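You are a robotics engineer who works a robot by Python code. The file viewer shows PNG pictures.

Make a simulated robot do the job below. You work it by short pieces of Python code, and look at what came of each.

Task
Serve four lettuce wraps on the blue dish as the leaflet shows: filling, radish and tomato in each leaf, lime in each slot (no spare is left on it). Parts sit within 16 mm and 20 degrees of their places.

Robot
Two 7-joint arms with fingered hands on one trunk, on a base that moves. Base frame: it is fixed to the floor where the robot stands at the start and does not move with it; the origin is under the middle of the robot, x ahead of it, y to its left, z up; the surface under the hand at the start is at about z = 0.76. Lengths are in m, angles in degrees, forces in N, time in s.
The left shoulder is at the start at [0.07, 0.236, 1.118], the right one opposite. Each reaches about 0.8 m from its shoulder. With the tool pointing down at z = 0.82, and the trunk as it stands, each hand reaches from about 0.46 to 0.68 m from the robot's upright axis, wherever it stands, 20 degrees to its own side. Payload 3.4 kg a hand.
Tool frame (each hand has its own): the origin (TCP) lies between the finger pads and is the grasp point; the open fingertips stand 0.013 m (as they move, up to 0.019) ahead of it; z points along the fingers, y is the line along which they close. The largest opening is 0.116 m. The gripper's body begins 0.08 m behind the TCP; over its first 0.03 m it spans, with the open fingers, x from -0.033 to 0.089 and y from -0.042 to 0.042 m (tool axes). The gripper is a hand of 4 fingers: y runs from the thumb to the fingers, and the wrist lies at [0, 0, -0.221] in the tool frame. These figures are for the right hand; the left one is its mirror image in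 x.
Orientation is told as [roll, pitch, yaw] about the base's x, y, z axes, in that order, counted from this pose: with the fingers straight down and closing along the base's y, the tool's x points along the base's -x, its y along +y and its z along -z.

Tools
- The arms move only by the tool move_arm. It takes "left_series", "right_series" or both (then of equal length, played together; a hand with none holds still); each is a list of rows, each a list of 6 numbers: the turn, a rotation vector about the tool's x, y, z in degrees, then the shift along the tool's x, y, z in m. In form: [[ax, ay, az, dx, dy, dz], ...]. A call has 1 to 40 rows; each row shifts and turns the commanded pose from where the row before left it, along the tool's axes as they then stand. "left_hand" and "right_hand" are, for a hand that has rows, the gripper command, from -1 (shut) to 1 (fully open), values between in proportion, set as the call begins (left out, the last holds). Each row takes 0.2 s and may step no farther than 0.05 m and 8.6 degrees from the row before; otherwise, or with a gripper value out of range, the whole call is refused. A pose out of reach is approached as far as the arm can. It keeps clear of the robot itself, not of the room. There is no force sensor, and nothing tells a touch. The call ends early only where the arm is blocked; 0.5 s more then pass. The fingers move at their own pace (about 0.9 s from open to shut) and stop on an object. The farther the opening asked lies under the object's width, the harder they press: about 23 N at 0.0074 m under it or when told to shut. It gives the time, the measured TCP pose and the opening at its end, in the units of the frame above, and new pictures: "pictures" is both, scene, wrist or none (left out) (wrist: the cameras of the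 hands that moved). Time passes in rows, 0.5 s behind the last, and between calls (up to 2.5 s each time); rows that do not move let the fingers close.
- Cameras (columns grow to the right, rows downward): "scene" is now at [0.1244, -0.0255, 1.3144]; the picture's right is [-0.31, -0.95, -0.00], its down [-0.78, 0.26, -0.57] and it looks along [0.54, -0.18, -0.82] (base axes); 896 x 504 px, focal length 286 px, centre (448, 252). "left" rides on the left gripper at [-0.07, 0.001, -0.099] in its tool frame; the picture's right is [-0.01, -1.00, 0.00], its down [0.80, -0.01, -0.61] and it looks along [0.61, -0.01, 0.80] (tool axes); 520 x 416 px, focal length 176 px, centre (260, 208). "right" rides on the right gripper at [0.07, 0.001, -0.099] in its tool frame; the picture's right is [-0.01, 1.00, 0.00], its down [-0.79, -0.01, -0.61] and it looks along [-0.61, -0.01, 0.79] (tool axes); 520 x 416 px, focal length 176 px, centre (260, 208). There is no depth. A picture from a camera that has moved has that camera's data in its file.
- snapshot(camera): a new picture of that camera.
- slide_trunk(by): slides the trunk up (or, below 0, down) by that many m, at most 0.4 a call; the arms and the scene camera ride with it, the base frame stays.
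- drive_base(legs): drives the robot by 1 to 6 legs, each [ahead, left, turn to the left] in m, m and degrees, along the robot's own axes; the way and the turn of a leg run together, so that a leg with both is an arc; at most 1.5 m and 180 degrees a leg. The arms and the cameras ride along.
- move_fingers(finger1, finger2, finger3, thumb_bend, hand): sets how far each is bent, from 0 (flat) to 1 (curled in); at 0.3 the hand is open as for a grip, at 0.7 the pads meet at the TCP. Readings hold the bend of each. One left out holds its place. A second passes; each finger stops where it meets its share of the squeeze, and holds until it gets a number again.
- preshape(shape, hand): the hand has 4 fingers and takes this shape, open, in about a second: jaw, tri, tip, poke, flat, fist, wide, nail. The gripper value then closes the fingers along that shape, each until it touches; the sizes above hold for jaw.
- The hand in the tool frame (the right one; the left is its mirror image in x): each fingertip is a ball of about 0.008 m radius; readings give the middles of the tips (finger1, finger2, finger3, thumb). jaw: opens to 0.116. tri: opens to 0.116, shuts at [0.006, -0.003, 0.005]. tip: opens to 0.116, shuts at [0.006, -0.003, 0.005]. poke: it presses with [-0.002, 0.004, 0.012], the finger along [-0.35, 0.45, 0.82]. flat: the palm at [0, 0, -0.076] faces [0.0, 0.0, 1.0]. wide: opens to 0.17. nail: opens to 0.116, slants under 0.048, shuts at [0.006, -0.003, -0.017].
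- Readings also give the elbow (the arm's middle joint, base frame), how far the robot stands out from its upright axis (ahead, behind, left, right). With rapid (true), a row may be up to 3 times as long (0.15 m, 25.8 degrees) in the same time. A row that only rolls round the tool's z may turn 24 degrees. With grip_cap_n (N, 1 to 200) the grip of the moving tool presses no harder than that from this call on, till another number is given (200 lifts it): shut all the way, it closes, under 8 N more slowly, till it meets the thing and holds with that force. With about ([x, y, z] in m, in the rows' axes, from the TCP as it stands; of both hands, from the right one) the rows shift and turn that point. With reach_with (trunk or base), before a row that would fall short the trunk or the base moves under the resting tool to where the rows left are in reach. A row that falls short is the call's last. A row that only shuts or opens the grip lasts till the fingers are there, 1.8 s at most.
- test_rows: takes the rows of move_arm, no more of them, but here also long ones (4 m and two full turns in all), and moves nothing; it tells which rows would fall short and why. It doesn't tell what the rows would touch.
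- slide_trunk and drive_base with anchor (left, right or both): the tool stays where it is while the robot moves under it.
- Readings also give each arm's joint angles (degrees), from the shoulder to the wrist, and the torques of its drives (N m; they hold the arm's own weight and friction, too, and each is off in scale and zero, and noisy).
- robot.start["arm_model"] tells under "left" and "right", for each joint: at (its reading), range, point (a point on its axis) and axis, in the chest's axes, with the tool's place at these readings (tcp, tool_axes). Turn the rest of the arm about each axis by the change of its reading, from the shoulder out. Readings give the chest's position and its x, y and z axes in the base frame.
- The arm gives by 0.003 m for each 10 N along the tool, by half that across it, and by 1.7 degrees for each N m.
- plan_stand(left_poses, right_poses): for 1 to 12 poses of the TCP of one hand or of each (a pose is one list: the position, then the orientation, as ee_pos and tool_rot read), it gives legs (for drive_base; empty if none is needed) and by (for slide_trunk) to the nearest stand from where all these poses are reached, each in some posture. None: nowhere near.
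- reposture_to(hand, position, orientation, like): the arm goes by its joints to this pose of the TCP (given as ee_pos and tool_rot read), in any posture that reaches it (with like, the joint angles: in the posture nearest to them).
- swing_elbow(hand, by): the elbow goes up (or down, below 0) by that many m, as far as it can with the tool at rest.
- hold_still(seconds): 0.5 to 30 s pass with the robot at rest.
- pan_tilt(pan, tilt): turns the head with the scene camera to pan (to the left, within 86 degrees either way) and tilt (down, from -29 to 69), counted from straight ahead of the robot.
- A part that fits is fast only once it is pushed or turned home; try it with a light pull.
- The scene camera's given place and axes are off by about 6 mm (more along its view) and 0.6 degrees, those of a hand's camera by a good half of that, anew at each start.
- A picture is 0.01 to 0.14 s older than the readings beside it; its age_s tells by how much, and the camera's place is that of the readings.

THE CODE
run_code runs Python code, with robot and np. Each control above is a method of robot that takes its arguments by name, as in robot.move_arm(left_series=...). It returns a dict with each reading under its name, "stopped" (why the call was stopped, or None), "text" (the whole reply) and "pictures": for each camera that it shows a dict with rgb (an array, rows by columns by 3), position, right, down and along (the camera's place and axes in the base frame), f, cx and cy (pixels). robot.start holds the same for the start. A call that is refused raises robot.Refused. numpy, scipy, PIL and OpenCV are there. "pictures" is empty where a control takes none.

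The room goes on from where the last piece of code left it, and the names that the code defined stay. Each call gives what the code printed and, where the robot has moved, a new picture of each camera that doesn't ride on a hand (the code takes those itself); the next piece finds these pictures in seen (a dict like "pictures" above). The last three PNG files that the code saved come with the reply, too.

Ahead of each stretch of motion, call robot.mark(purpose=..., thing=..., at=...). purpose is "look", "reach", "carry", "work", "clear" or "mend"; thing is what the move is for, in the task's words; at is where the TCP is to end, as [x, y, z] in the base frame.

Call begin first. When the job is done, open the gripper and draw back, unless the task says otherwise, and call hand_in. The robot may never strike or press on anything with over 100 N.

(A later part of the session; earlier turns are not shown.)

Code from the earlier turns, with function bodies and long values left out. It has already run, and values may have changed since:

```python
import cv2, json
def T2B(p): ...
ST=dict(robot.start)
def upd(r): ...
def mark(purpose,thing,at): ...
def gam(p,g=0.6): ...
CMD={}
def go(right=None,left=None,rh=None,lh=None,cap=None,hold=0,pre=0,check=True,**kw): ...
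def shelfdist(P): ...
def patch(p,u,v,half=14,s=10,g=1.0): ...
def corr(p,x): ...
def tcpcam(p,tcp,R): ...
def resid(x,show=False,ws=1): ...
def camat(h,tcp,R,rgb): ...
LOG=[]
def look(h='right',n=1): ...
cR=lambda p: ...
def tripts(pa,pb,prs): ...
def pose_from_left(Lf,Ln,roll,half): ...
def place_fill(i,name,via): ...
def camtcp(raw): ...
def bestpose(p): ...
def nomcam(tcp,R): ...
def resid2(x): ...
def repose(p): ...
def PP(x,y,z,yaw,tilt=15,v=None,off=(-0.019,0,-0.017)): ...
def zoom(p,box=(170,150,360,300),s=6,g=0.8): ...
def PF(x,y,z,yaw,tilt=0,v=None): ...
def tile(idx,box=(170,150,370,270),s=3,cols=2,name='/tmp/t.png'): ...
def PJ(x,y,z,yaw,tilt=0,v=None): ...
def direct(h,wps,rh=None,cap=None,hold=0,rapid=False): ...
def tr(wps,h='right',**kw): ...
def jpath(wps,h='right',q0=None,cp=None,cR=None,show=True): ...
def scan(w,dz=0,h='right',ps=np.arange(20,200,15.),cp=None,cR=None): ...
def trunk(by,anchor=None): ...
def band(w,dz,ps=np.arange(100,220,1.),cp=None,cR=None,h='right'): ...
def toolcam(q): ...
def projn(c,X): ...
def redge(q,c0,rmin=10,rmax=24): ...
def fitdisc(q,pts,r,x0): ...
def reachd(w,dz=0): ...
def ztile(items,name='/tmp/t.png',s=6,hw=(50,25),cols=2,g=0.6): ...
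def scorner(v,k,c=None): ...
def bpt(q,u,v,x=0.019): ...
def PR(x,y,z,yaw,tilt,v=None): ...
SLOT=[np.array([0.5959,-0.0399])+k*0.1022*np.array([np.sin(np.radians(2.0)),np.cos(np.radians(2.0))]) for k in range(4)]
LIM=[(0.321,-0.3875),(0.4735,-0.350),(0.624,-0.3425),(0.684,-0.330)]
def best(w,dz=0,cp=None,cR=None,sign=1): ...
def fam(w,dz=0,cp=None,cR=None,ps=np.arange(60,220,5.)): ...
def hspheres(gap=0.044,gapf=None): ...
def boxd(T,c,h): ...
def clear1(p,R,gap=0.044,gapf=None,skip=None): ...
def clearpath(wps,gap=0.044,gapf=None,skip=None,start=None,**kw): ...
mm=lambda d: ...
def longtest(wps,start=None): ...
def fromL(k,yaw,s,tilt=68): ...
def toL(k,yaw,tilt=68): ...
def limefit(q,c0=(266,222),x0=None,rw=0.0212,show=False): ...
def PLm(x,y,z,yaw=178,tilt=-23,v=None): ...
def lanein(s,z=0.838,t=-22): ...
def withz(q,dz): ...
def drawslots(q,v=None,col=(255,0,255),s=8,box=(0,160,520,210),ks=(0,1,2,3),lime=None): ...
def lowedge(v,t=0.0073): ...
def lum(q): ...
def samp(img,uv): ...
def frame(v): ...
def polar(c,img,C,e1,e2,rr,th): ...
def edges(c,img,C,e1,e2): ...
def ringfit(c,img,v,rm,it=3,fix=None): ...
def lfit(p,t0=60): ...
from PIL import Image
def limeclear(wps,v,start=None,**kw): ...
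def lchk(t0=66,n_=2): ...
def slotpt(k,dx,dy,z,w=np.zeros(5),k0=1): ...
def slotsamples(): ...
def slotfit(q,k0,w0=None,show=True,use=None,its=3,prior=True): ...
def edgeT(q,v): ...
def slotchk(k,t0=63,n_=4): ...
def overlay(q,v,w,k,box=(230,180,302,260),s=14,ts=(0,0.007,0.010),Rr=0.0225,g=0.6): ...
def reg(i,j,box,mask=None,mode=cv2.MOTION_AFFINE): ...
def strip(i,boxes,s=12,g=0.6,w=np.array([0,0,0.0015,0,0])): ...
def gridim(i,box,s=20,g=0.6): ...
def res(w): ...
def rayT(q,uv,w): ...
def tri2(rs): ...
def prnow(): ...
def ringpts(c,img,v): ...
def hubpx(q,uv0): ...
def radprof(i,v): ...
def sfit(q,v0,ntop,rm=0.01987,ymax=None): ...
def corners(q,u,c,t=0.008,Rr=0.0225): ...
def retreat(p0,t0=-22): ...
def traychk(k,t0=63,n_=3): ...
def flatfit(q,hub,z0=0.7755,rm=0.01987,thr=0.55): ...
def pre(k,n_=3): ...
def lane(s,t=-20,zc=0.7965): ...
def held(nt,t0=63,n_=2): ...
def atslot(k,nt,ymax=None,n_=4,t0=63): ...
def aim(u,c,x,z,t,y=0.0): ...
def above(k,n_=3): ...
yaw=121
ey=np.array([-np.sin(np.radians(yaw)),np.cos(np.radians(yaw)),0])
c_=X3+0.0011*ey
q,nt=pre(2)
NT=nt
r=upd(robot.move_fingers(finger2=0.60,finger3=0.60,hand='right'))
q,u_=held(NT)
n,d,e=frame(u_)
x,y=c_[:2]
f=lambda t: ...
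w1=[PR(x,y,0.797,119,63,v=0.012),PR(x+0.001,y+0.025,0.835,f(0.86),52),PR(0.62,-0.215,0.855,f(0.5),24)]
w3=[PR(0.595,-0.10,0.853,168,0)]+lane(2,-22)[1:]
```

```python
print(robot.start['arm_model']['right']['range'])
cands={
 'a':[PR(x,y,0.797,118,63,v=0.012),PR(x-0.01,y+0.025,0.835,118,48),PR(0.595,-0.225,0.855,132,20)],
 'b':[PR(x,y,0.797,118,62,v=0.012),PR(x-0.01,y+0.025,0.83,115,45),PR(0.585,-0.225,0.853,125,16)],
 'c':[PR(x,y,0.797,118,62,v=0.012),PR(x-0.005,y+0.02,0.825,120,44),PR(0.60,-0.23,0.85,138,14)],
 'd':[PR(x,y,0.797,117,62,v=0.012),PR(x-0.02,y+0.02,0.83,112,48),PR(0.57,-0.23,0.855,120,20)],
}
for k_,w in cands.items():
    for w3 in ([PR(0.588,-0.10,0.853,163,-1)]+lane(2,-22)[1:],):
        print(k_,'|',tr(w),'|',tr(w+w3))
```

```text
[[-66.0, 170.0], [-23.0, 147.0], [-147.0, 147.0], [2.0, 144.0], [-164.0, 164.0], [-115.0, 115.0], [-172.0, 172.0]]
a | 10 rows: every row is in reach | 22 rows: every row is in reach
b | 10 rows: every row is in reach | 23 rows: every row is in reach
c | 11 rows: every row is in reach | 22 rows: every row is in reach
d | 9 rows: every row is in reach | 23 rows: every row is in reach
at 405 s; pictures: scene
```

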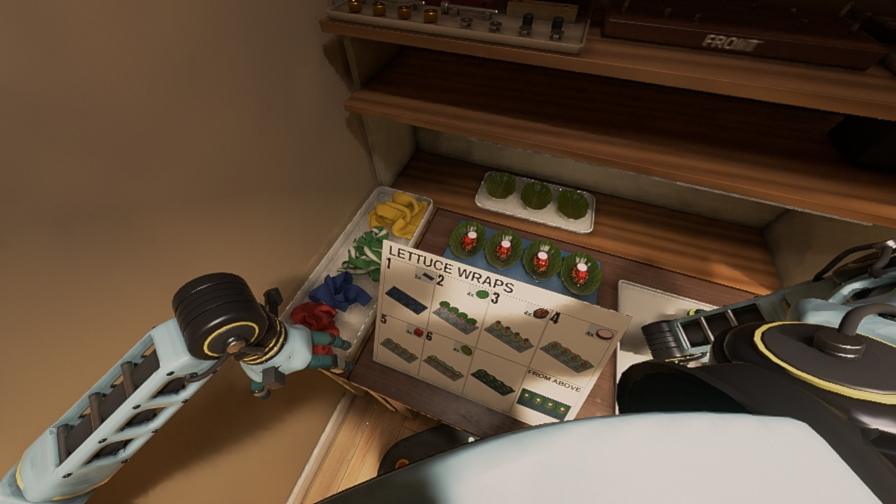

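```python
w1=cands['b'];w3=[PR(0.588,-0.10,0.853,163,-1)]+lane(2,-22)[1:]
print(clearpath(w1+w3,0.043,0.08));print(limeclear(w1+w3,u_))
mark('carry','lime slice to slot 3',w3[-1][0])
go(right=w1,cap=3)
q,u_=held(NT)
```

```text
({'floor': (5, 0), 'rim': (58, 0), 'lime': (6, 0), 'leaf': (15, 22), 'slot': (27, 22), 'stand': (22, 18), 'leaflet': (74, 15), 'shelf': (15, 20)}, 23)
{'slot': (11, 22), 'leaf': (36, 22), 'leaflet': (74, 15), 'zmin': (12, 0), 'stand': (15, 17)}
R T=[0.5942, -0.2367, 0.8627] rpyT=[-0.1, 15.9, 125.0] gap=0.0821 q=[57, 120, -104, 121, -120, 48, 21] psi=128 elbowT=[0.382, -0.303, 1.296] clear=0.173 chestT=[0.102, 0.096, 1.238] t=407.3
   err mm [-0.5  2.1 -0.3]
cam place - cmd, mm [-0.8  0.5 -1.1]
d 0.75 y -0.50 tilt 62.1 sy 0.987 res 0.048 [[-0.0194, 0.0291, 0.0047], [-0.0191, -0.03, 0.005]]
at 407 s; pictures: scene, a.png
```

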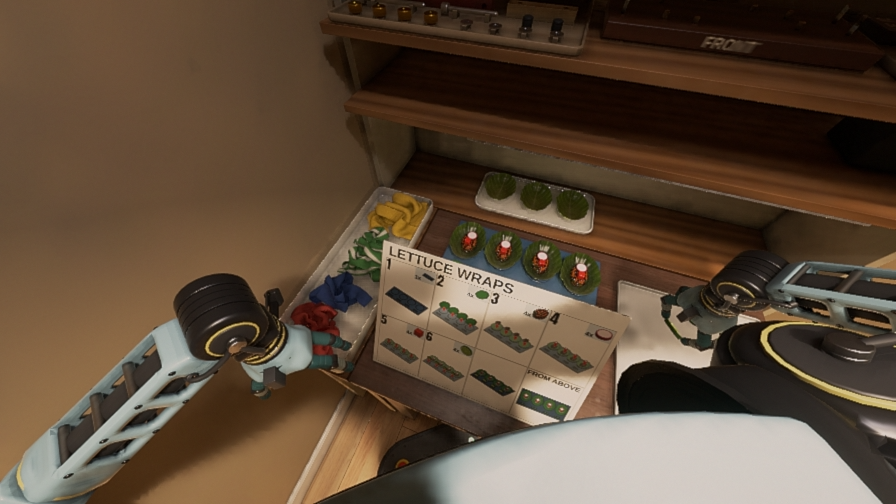

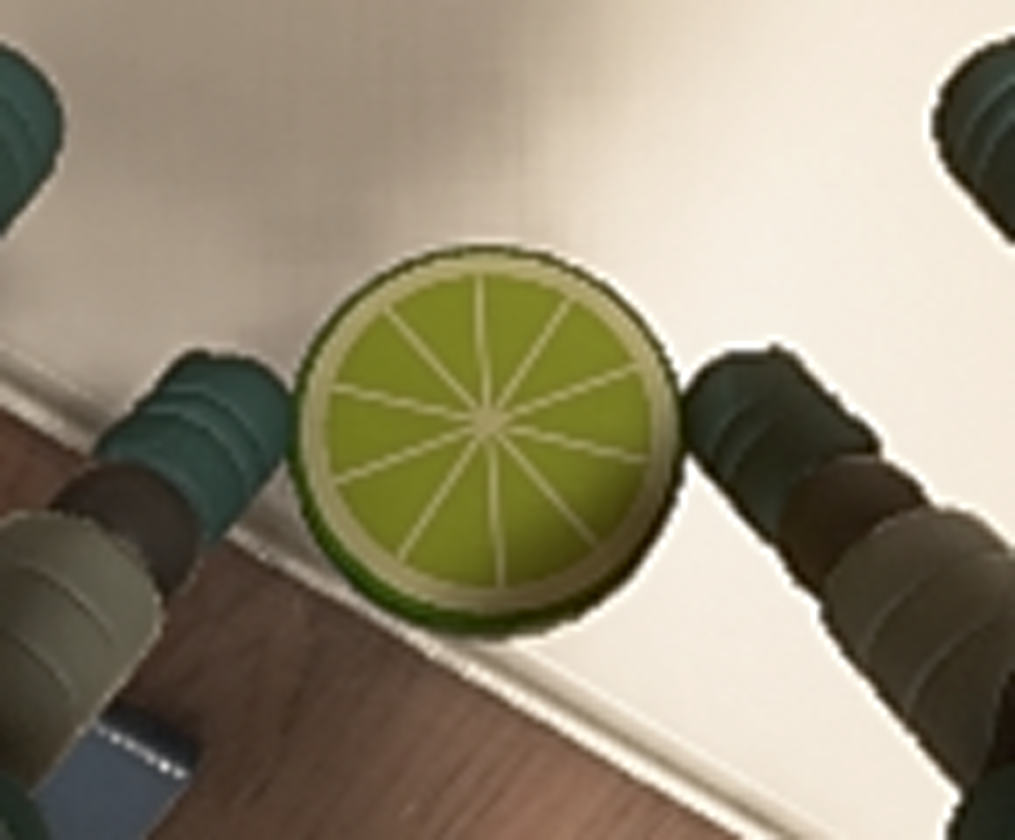

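```python
n,d,e=frame(u_);LOFF=u_[:3]+0.0225*d
xs,ys=SLOT[2]
w3=[PR(0.588,-0.10,0.853,163,-1),PR(0.584,0.03,0.855,177,-10),PR(xs-0.020,ys-0.05,0.851,178,-12),PR(xs-0.010,ys-0.002,0.838,178,-18),PLm(xs+0.0012,ys+0.0005,0.7965,177.8,-22,v=0.014)]
print(tr(w3));print(clearpath(w3,0.043,0.08));print(limeclear(w3,u_))
go(right=w3)
q,u_,c,F=atslot(2,NT,t0=60)
```

```text
15 rows: every row is in reach
({'floor': (26, 14), 'rim': (70, 2), 'lime': (124, 0), 'leaf': (16, 14), 'slot': (28, 14), 'stand': (23, 11), 'leaflet': (74, 7), 'shelf': (15, 13)}, 15)
{'slot': (11, 14), 'leaf': (37, 14), 'leaflet': (73, 7), 'zmin': (36, 14), 'stand': (16, 9)}
R T=[0.621, 0.1649, 0.8155] rpyT=[-0.3, -22.3, 177.6] gap=0.0821 q=[62, 49, -86, 73, -82, 78, -29] psi=92 elbowT=[0.557, -0.08, 1.141] clear=0.144 chestT=[0.104, 0.097, 1.236] t=411.5
   err mm [-0.3  1.2 -1.6]
cam place - cmd, mm [-0.8  0.6 -2. ]
d 0.99 y -0.50 tilt 59.0 sy 0.983 res 0.040 [[-0.0194, 0.0291, 0.0047], [-0.0191, -0.03, 0.005]]
{'0ni': (17, 0.05), '0fi': (11, -0.12), '0fo': (9, -0.17), '1fo': (17, 0.36), '1R': (9, -0.08), '2fo': (17, 0.04), '2fi': (17, -0.35), '2ni': (17, 0.22), '2L': (9, 0.05), '2R': (9, 0.04), '3fo': (2, 0.52), '3L': (4, -0.01)}
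mouth in cmd frame [0.6025 0.1654 0.7863] w [-0.5   1.07  1.65] [-0.44  0.47]
far corner [ 3.01 -0.5  10.16] near [-4.89 -0.5   8.9 ] lean 9.0
at 411 s; pictures: scene, b.png, a.png
```

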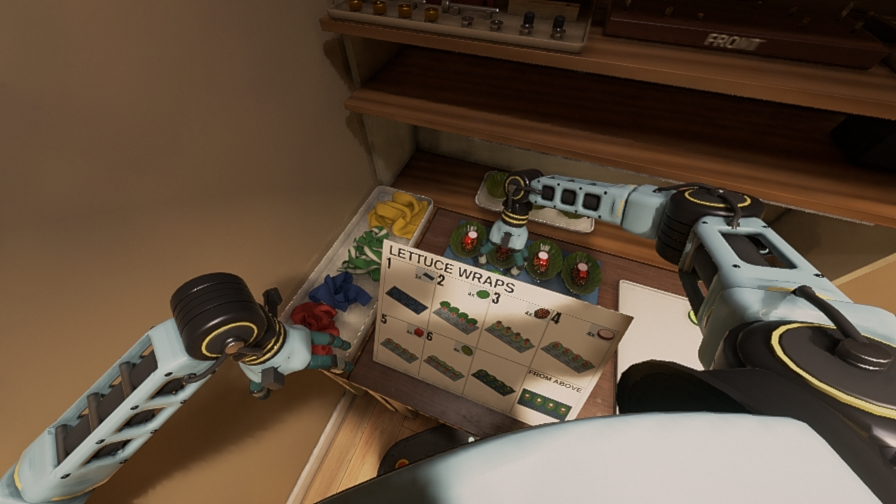

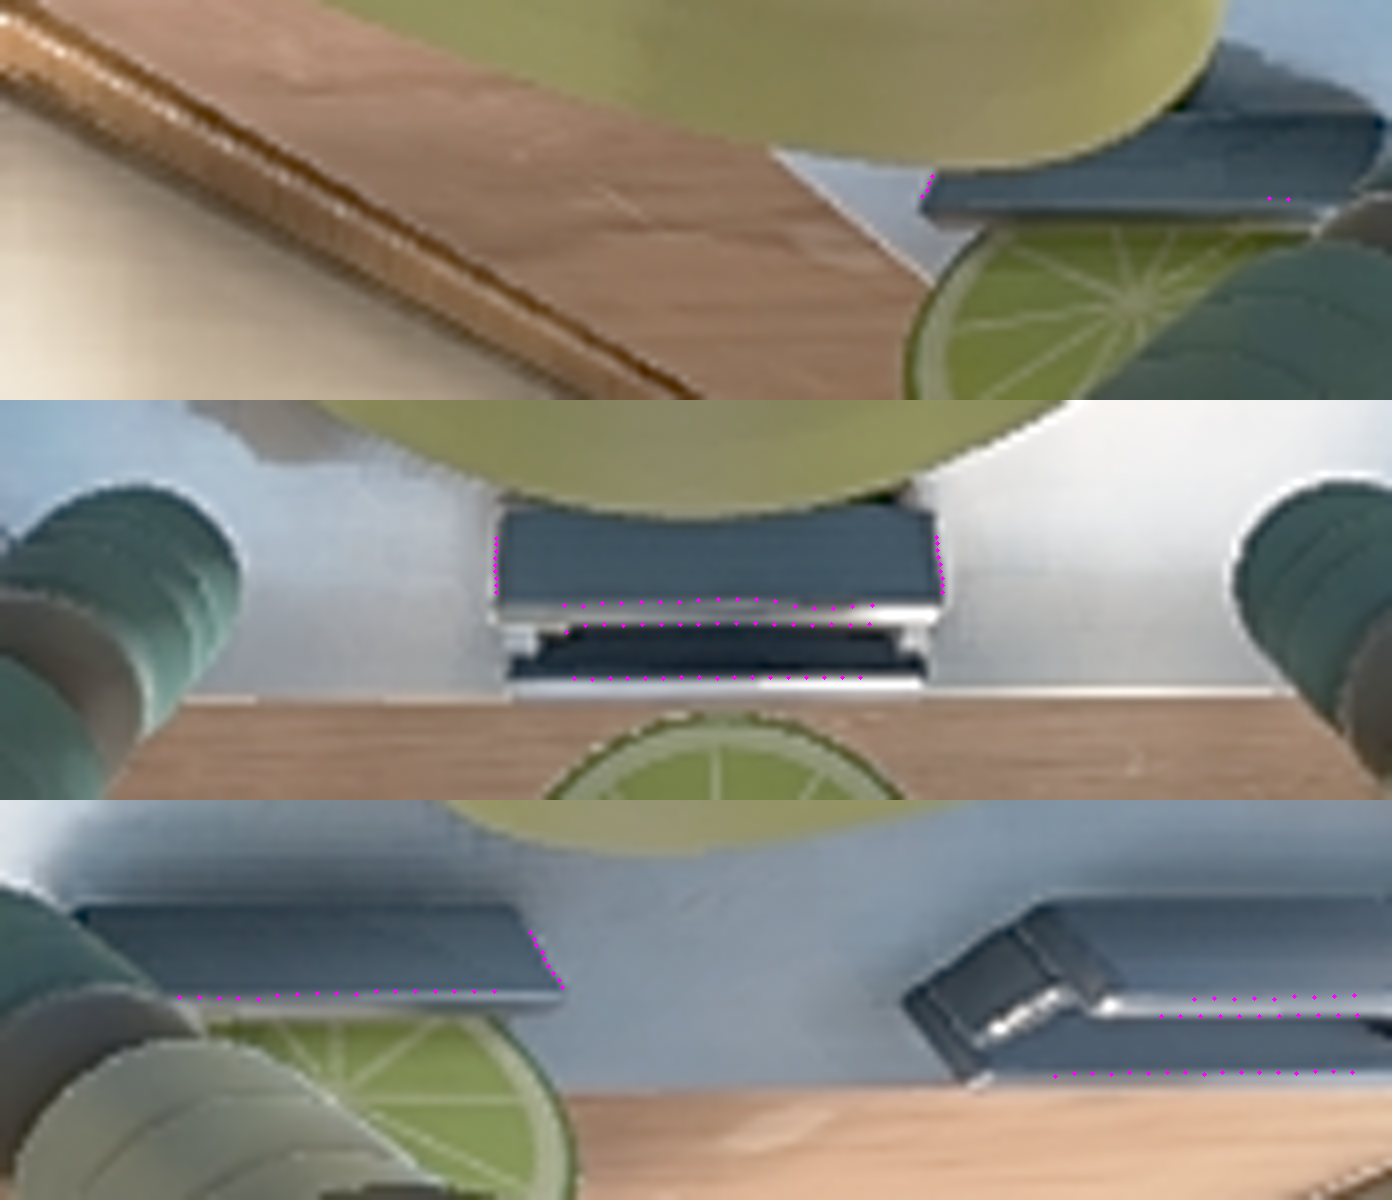

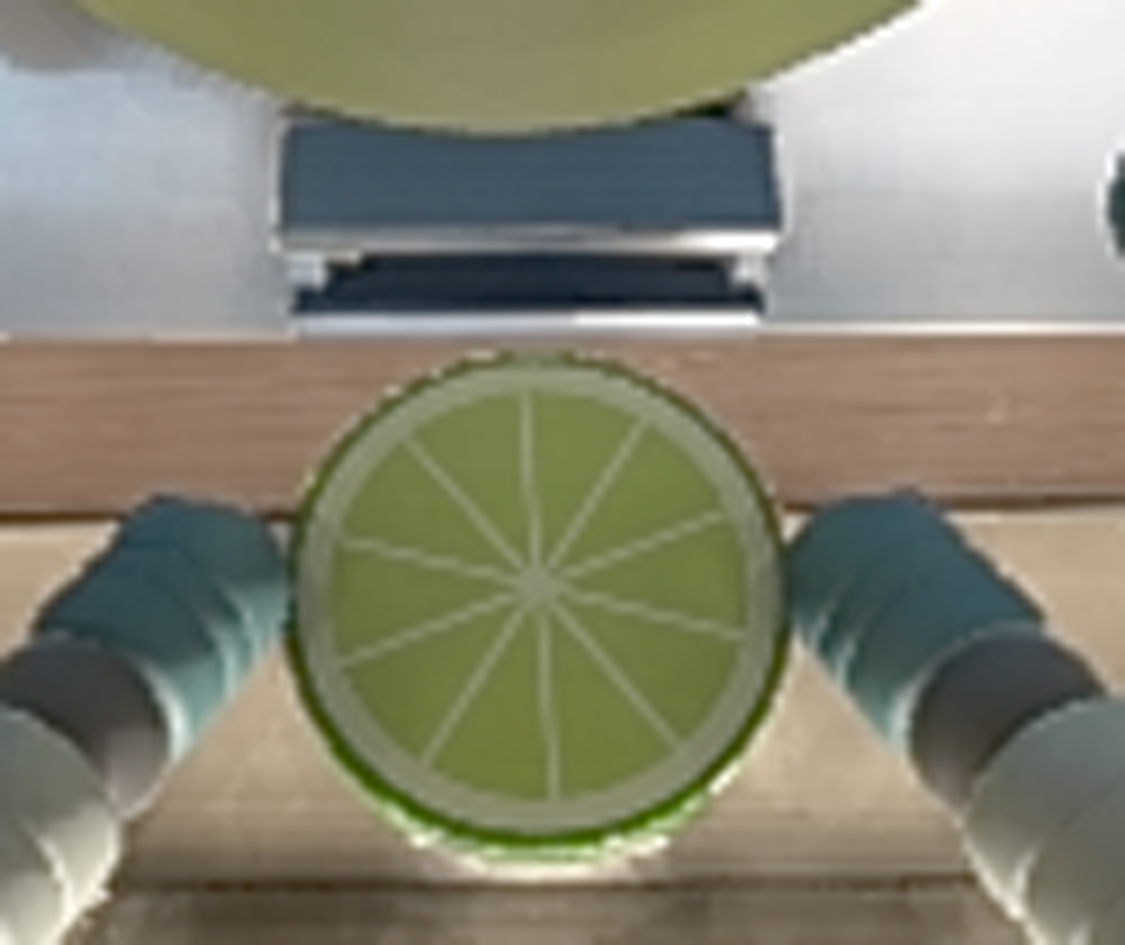

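```python
wps=[aim(u_,c,3.0,5.8,-22,-0.2),aim(u_,c,3.0,2.6,-22)]
mark('carry','lime slice into slot 3',wps[-1][0])
direct('right',wps)
q,u_,c,F=atslot(2,NT,t0=59)
```

```text
R T=[0.6219, 0.1653, 0.8085] rpyT=[-0.2, -22.3, 177.6] gap=0.0821 q=[61, 48, -86, 72, -82, 77, -30] psi=92 elbowT=[0.558, -0.079, 1.138] clear=0.142 chestT=[0.104, 0.097, 1.236] t=412.3
   err mm [ 0.7  1.  -1.1] tips [[0.0192, 0.0492, 0.0046], [-0.0194, 0.0291, 0.0047], [-0.0191, -0.03, 0.005], [0.0179, -0.0472, 0.0048]]
cam place - cmd, mm [-0.1 -0.2 -2.3]
d 1.01 y -0.50 tilt 58.0 sy 0.980 res 0.043 [[-0.0194, 0.0291, 0.0047], [-0.0191, -0.03, 0.005]]
{'0ni': (14, -0.02), '0fi': (8, -0.0), '0fo': (6, 0.01), '1fo': (10, 0.32), '1R': (9, -0.07), '2fo': (16, 0.01), '2fi': (17, -0.64), '2ni': (9, 0.05), '2L': (9, 0.05), '2R': (9, -0.01), '3fo': (13, 0.15), '3L': (1, -0.43)}
mouth in cmd frame [0.6023 0.1659 0.7861] w [-0.73  1.49  1.51] [-0.46  0.48]
far corner [ 3.65 -0.41  2.79] near [-4.23 -0.42  1.4 ] lean 10.0
at 412 s; pictures: scene, b.png, a.png
```

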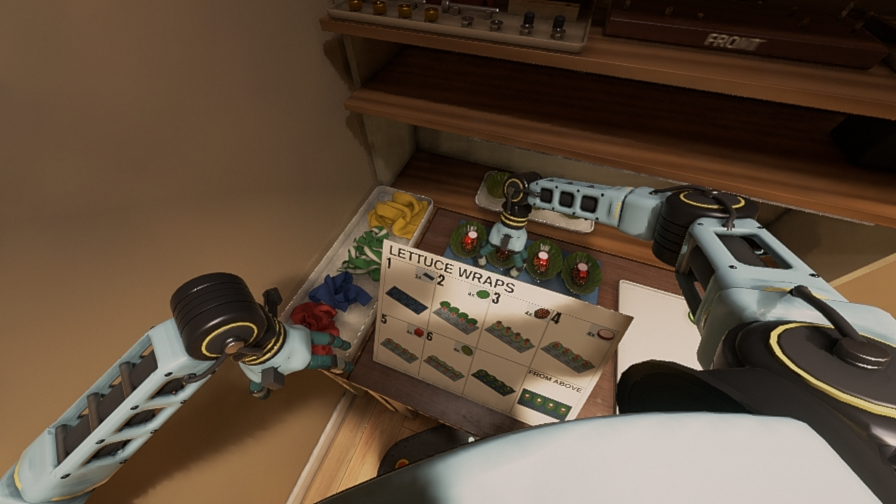

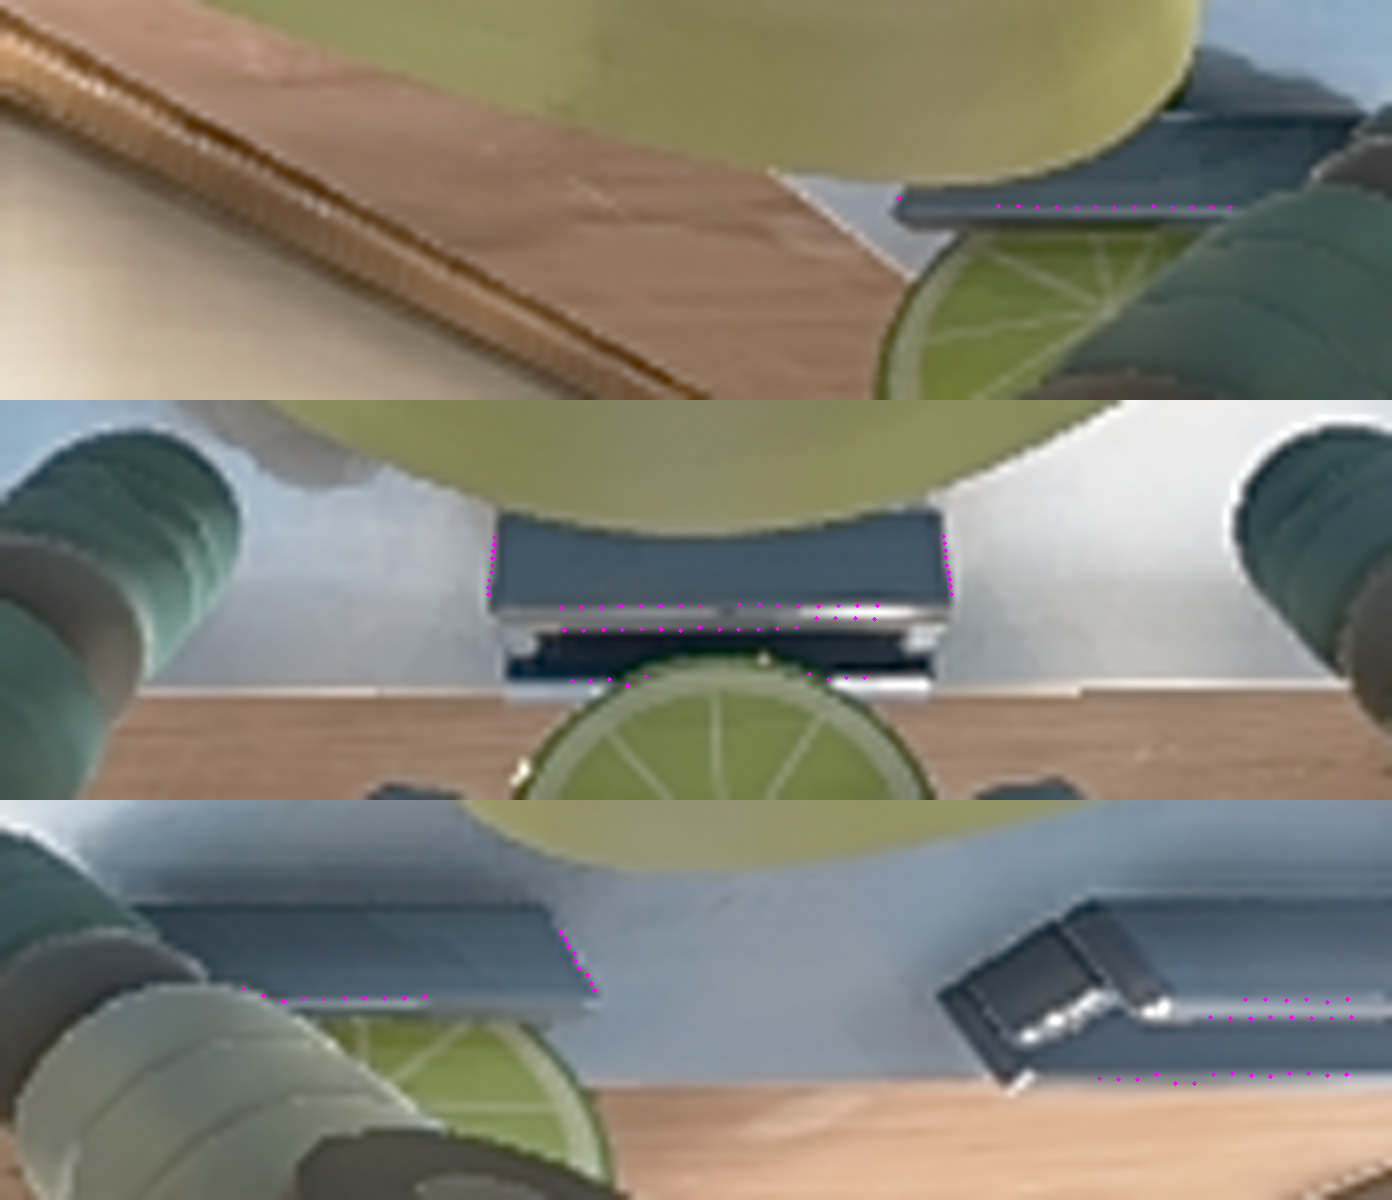

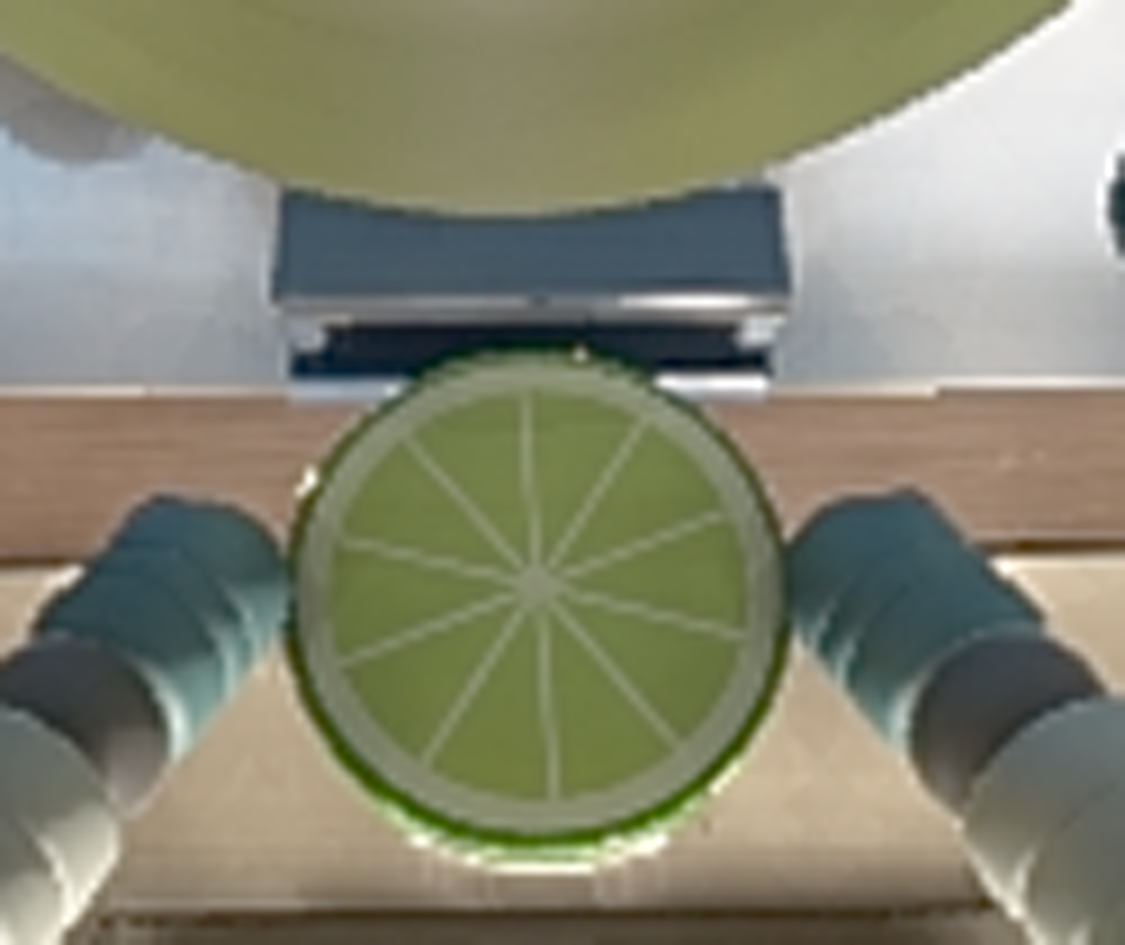

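```python
wps=[aim(u_,c,3.35,1.4,-22,-0.2),aim(u_,c,2.9,-0.9,-22,0)]
direct('right',wps)
q,u_,c,F=atslot(2,NT,t0=58,ymax=198)
print(hubpx(LOG[-2],(264.5,220))[0],hubpx(LOG[-1],(264.5,220))[0])
```

```text
R T=[0.6214, 0.1663, 0.8044] rpyT=[-0.2, -22.3, 177.6] gap=0.0821 q=[61, 48, -86, 71, -82, 77, -30] psi=93 elbowT=[0.557, -0.074, 1.138] clear=0.141 chestT=[0.104, 0.097, 1.236] t=413.0
   err mm [ 0.9  1.6 -1.5] tips [[0.0192, 0.0492, 0.0046], [-0.0194, 0.0291, 0.0047], [-0.0191, -0.03, 0.005], [0.0179, -0.0472, 0.0048]]
cam place - cmd, mm [-0.4  1.  -1.7]
d 1.01 y -0.50 tilt 57.0 sy 0.981 res 0.038 [[-0.0194, 0.0291, 0.0047], [-0.0191, -0.03, 0.005]]
{'0ni': (12, -0.1), '0fi': (6, -0.15), '0fo': (4, -0.05), '1fo': (14, 0.39), '1R': (9, -0.08), '2fo': (17, 0.02), '2fi': (7, 0.71), '2ni': (3, -0.59), '2L': (9, -0.14), '2R': (9, 0.12), '3fo': (5, 0.11), '3fi': (1, 0.65), '3ni': (1, 0.08)}
mouth in cmd frame [0.6025 0.1649 0.7863] w [-0.52  0.56  1.64] [-0.38  0.27]
far corner [ 3.06  0.92 -0.94] near [-4.79  0.92 -2.48] lean 11.0
[264.75705924 220.09044789] [264.75548336 220.08251271]
at 413 s; pictures: scene, b.png, a.png
```

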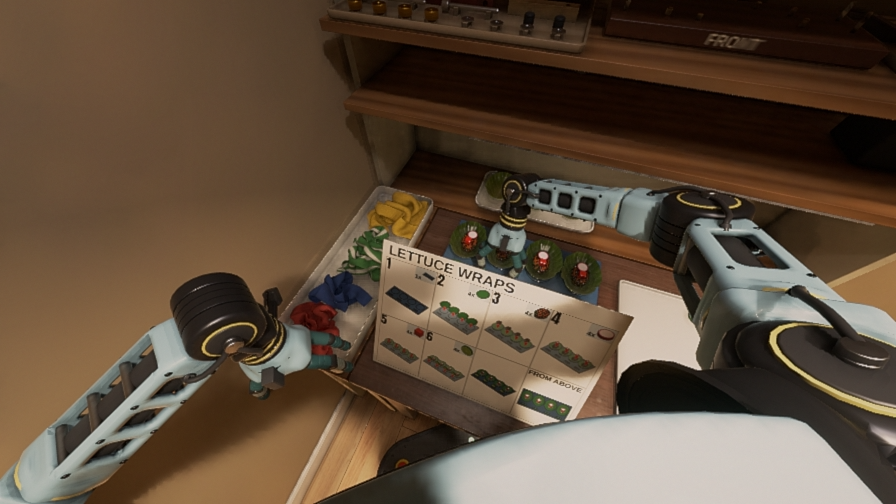

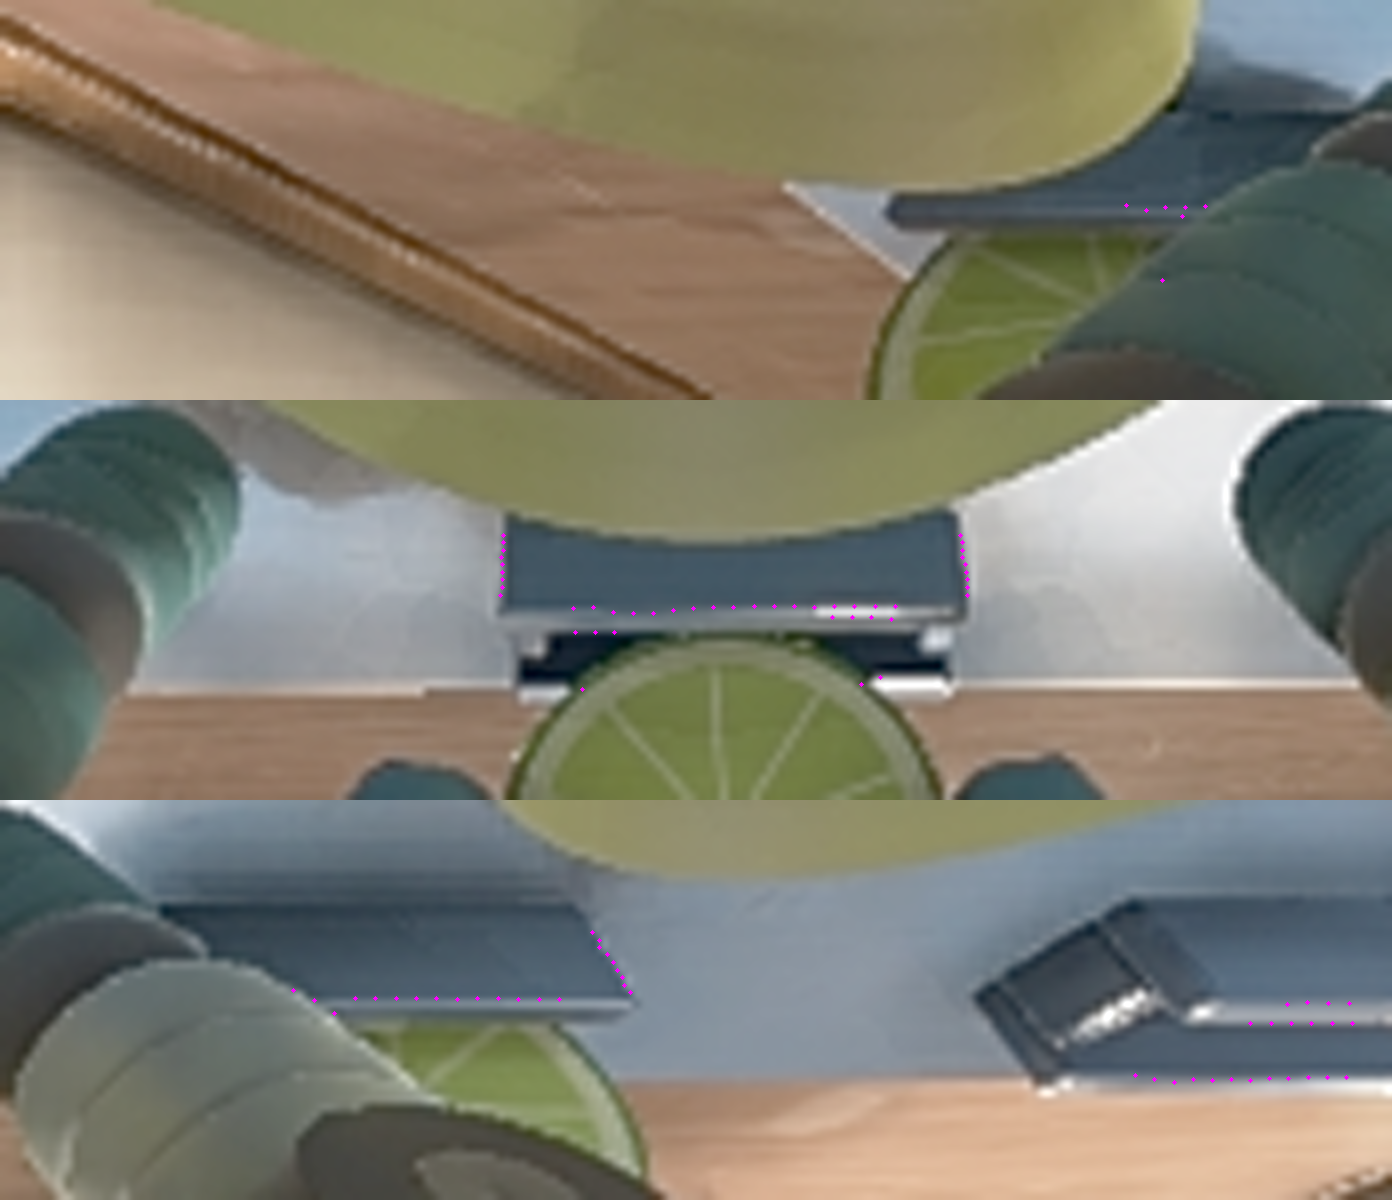

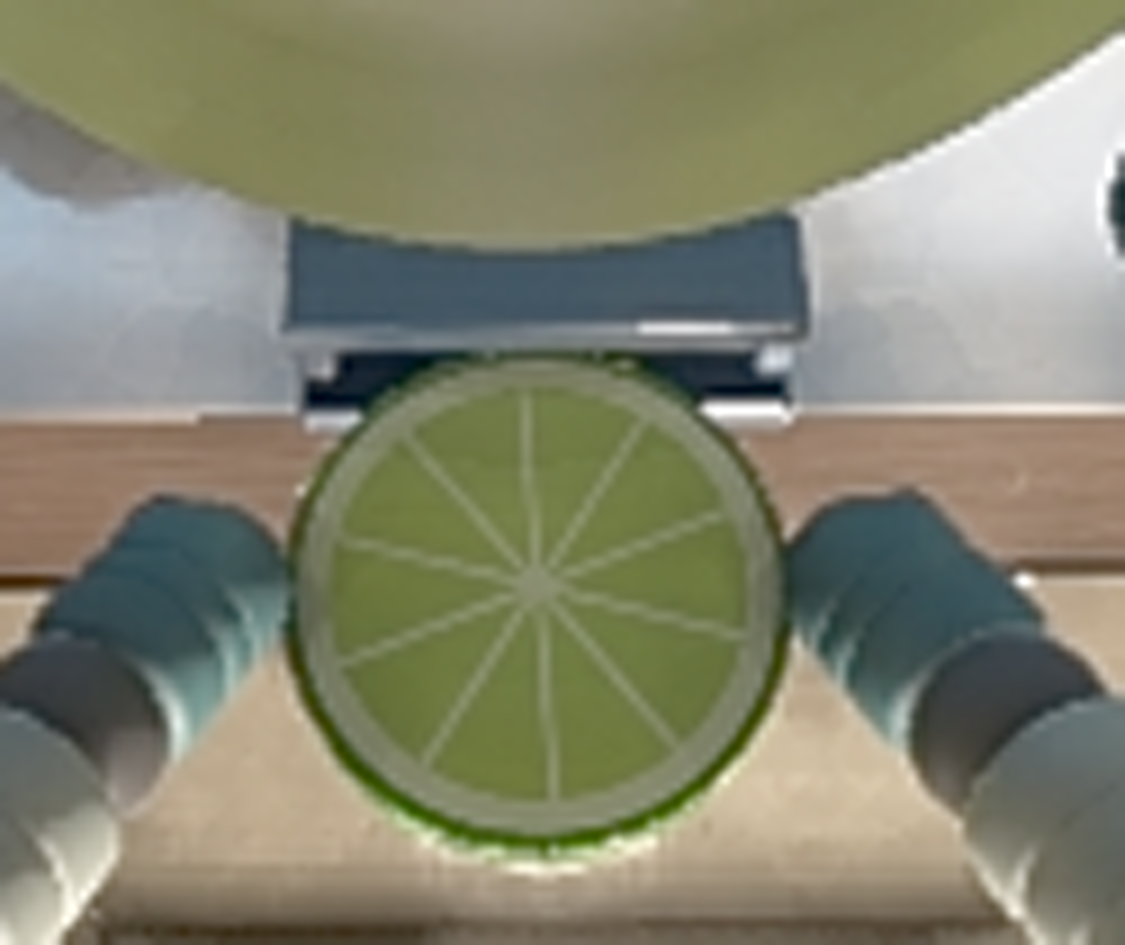

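```python
p0=prnow();print(p0.round(4))
wps=[PR(*(p0+np.array([0.0026*a,-0.0008*f_,-0.0086*f_])),177.8,-22) for a,f_ in ((0.27,0.33),(0.62,0.67),(1,1))]
print(clearpath(wps,0.043,0.08))
direct('right',wps)
q,u_=held(NT,60)
```

```text
[0.601  0.1654 0.8084]
({'floor': (6, 1), 'rim': (242, 1), 'lime': (403, 1), 'leaf': (8, 1), 'slot': (8, 1), 'stand': (29, 1), 'leaflet': (87, 0), 'shelf': (31, 0)}, 2)
R T=[0.6237, 0.1635, 0.7966] rpyT=[-0.2, -22.2, 177.7] gap=0.0821 q=[60, 47, -86, 69, -82, 76, -31] psi=93 elbowT=[0.557, -0.071, 1.133] clear=0.137 chestT=[0.104, 0.097, 1.236] t=414.0
   err mm [ 0.6 -0.4 -0.7] tips [[0.0192, 0.0492, 0.0046], [-0.0194, 0.0291, 0.0047], [-0.0191, -0.03, 0.005], [0.0179, -0.0472, 0.0048]]
cam place - cmd, mm [ 0.2  1.1 -1.7]
d 0.77 y -0.53 tilt 64.3 sy 0.981 res 0.060 [[-0.0194, 0.0291, 0.0047], [-0.0191, -0.03, 0.005]]
at 414 s; pictures: scene, a.png
```

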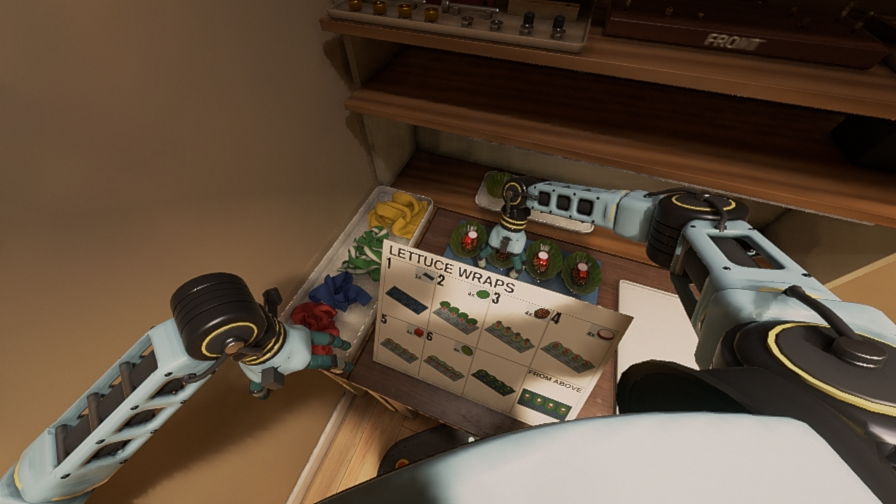

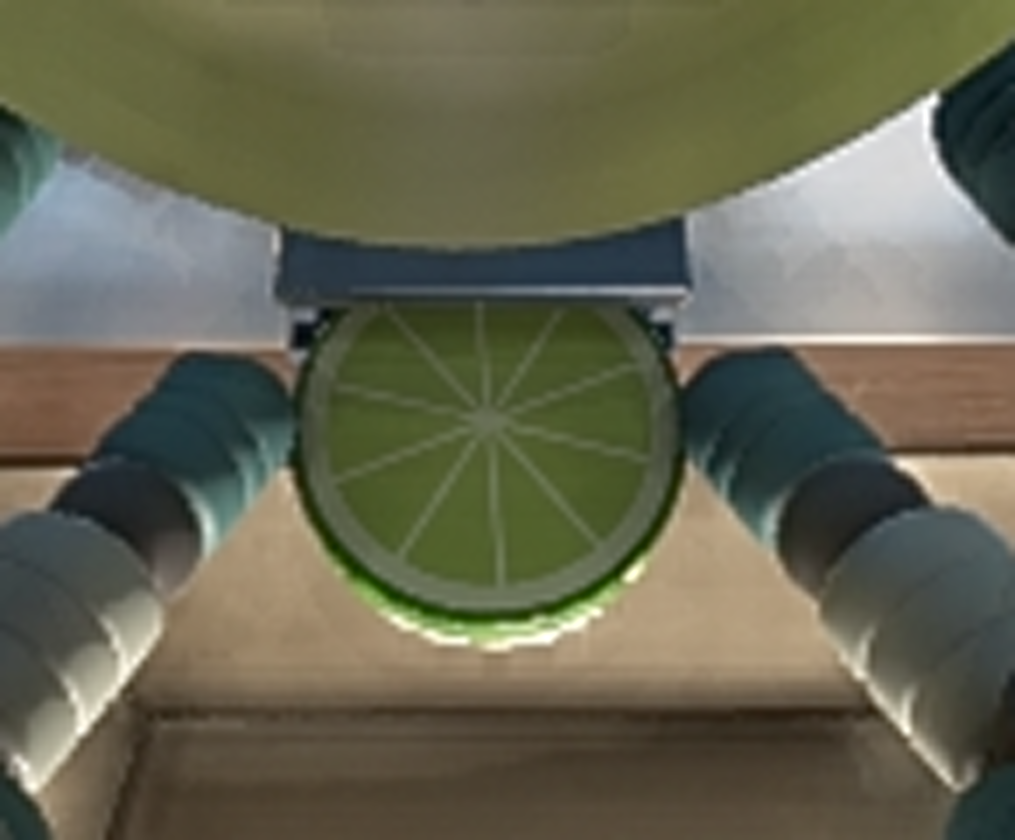

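```python
mark('clear','lime slice in slot 3',CMD['right'][0])
r=upd(robot.move_fingers(finger2=0.528,finger3=0.528,hand='right'))
print(ST['right_bend'],ST['right_fingertips'],ST['time_s'],r['stopped'])
q=look('right',2)
Image.fromarray(cv2.resize(gam(q,0.6)['rgb'][155:260,205:330],None,fx=9,fy=9,interpolation=cv2.INTER_CUBIC)).save('a.png')
STAND=[1,2,3];ONTRAY=[3];LIM[3]=(0.6835,-0.3321)
p0=prnow();x,y=LIM[3]
for yaw in (105,112,116,120,124):
    wps=retreat(p0,-22)[:2]+[PR(0.585,0.10,0.85,177,-10),PR(0.585,0.0,0.85,176,-8),PR(0.60,-0.09,0.85,166,2)]+toL(3,yaw,63)[1:3]+[PR(x,y,0.787,yaw,63,v=0.025)]
    print(yaw,tr(wps+[PR(x,y,0.775,yaw,63,v=0.012)]))
    print('   ',clearpath(wps+[PR(x,y,0.775,yaw,63,v=0.012)],0.052,0.08,skip=3))
```

```text
[0.42, 0.54, 0.52, 0.41] [[0.0192, 0.0492, 0.0046], [-0.0185, 0.0329, 0.0045], [-0.0197, -0.0341, 0.0049], [0.0179, -0.0472, 0.0048]] 414.9 None
cam place - cmd, mm [ 0.   1.4 -1.6]
105 22 rows: every row is in reach
    ({'floor': (1, 21), 'rim': (2, 21), 'lime': (1000, 0), 'leaf': (11, 0), 'slot': (14, 0), 'stand': (5, 0), 'leaflet': (75, 5), 'shelf': (22, 1)}, 22)
112 22 rows: every row is in reach
    ({'floor': (1, 21), 'rim': (3, 21), 'lime': (1000, 0), 'leaf': (11, 0), 'slot': (14, 0), 'stand': (5, 0), 'leaflet': (75, 5), 'shelf': (22, 1)}, 22)
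116 22 rows: every row is in reach
    ({'floor': (1, 21), 'rim': (4, 21), 'lime': (1000, 0), 'leaf': (10, 0), 'slot': (14, 0), 'stand': (5, 0), 'leaflet': (75, 5), 'shelf': (22, 1)}, 22)
120 21 rows: every row is in reach
    ({'floor': (1, 20), 'rim': (5, 20), 'lime': (1000, 0), 'leaf': (11, 0), 'slot': (14, 0), 'stand': (5, 0), 'leaflet': (75, 5), 'shelf': (22, 1)}, 21)
124 21 rows: right hand would fall short: row 19, 20 (row 19: joint 1, 5 at its end (1 is at the shoulder); short by 0.009 m and 2.0 degrees; another posture of the arm reaches the last pose; with reach_with the robot looks for a place from which the rows are in reach)
    ({'floor': (1, 20), 'rim': (6, 20), 'lime': (1000, 0), 'leaf': (11, 0), 'slot': (14, 0), 'stand': (5, 0), 'leaflet': (75, 5), 'shelf': (22, 1)}, 21)
at 415 s; pictures: scene, a.png
```

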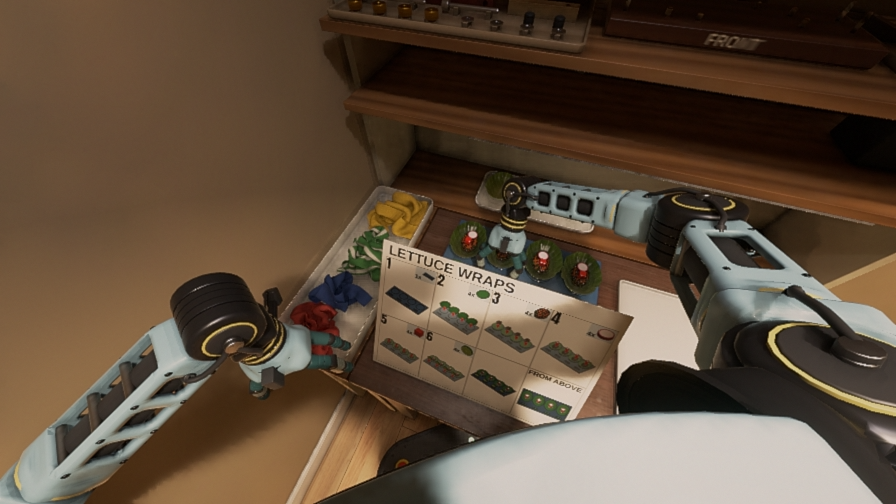

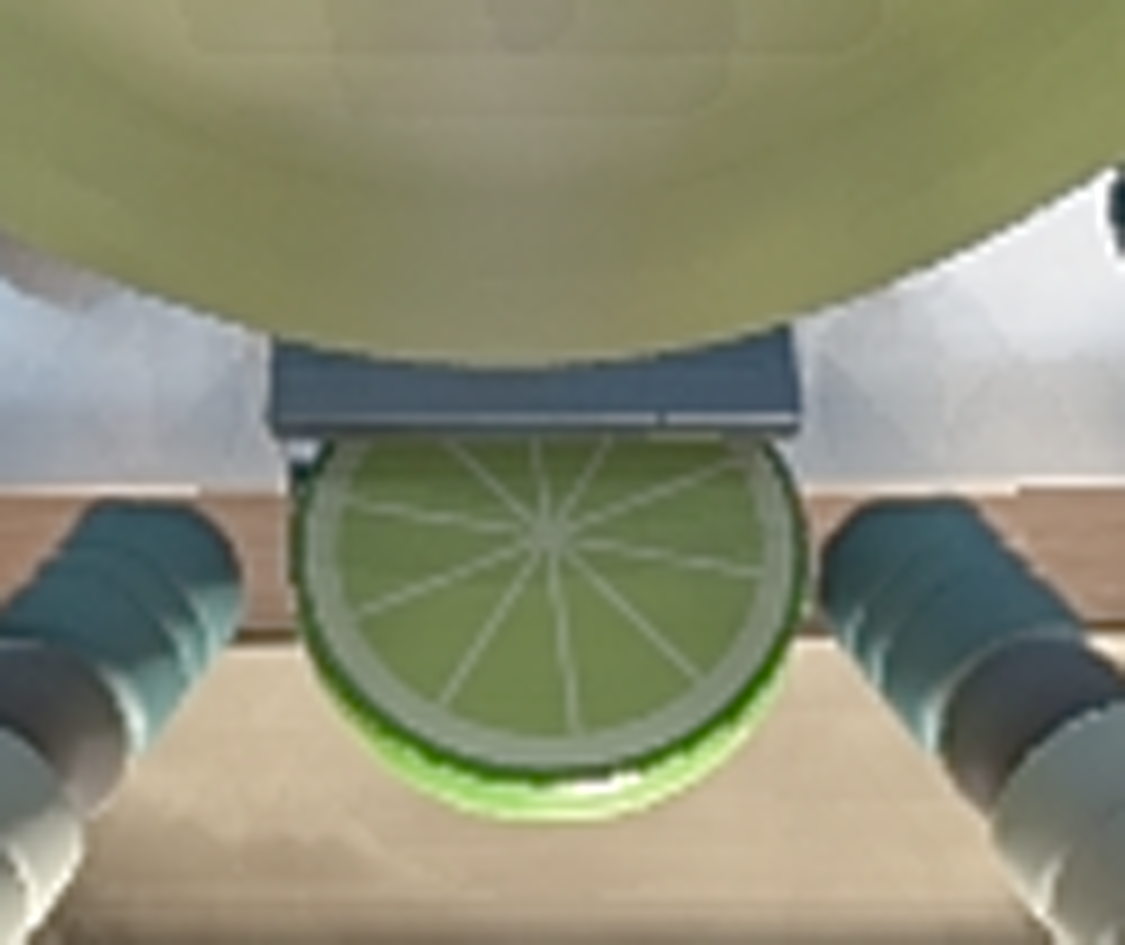

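```python
yaw=114
wr=retreat(p0,-22)
wr[0]=PR(p0[0]-0.001,p0[1]-0.001,p0[2]+0.014,178,-20,v=0.014)
mark('clear','lime slice in slot 3',wr[1][0])
go(right=wr[:2],cap=6)
q=look('right',3)
Image.fromarray(cv2.resize(gam(q,0.7)['rgb'][60:280,50:520],None,fx=3,fy=3,interpolation=cv2.INTER_CUBIC)).save('b.png')
wps=[PR(0.586,0.11,0.85,177,-10),PR(0.585,0.0,0.85,176,-8),PR(0.60,-0.09,0.85,166,2)]+toL(3,yaw,63)[1:3]+[PR(x,y,0.787,yaw,63,v=0.025)]
print(clearpath(wps,0.052,0.08,skip=3))
mark('reach','lime slice',PR(x,y,0.775,yaw,63)[0])
go(right=wps)
q=above(3)
hb,k=hubpx(q,projn(q,T2B([x,y,0.7755]))[0]);X4=flatfit(q,hb);print(hb,k,X4.round(4),ST['right_fingertips'])
```

```text
R T=[0.6135, 0.1629, 0.8375] rpyT=[-0.3, -14.1, 178.1] gap=0.0821 q=[64, 55, -87, 88, -90, 75, -18] psi=92 elbowT=[0.559, -0.106, 1.156] clear=0.157 chestT=[0.103, 0.097, 1.236] t=416.2
   err mm [ 0.2  0.9 -0.8]
cam place - cmd, mm [-1.   0.2 -1.2]
({'floor': (13, 18), 'rim': (10, 18), 'lime': (1000, 0), 'leaf': (27, 0), 'slot': (44, 0), 'stand': (21, 0), 'leaflet': (75, 3), 'shelf': (31, 0)}, 19)
R T=[0.6843, -0.3349, 0.8055] rpyT=[-0.2, 63.0, 114.1] gap=0.0821 q=[51, 82, -117, 86, -153, 75, 68] psi=144 elbowT=[0.499, -0.23, 1.186] clear=0.155 chestT=[0.103, 0.096, 1.237] t=420.6
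   err mm [-0.9  1.  -0.7]
cam place - cmd, mm [-0.8  0.5 -2. ]
n 74 arc [  0. 356.] r spread 0.12 r0,dx,dy [19.85 -0.04  0.11]
[263.29964331 227.08770173] 5 [ 0.6846 -0.3309  0.7752] [[0.0192, 0.0492, 0.0046], [-0.0198, 0.033, 0.0054], [-0.0197, -0.0341, 0.0049], [0.0179, -0.0472, 0.0048]]
at 421 s; pictures: scene, b.png, a.png
```

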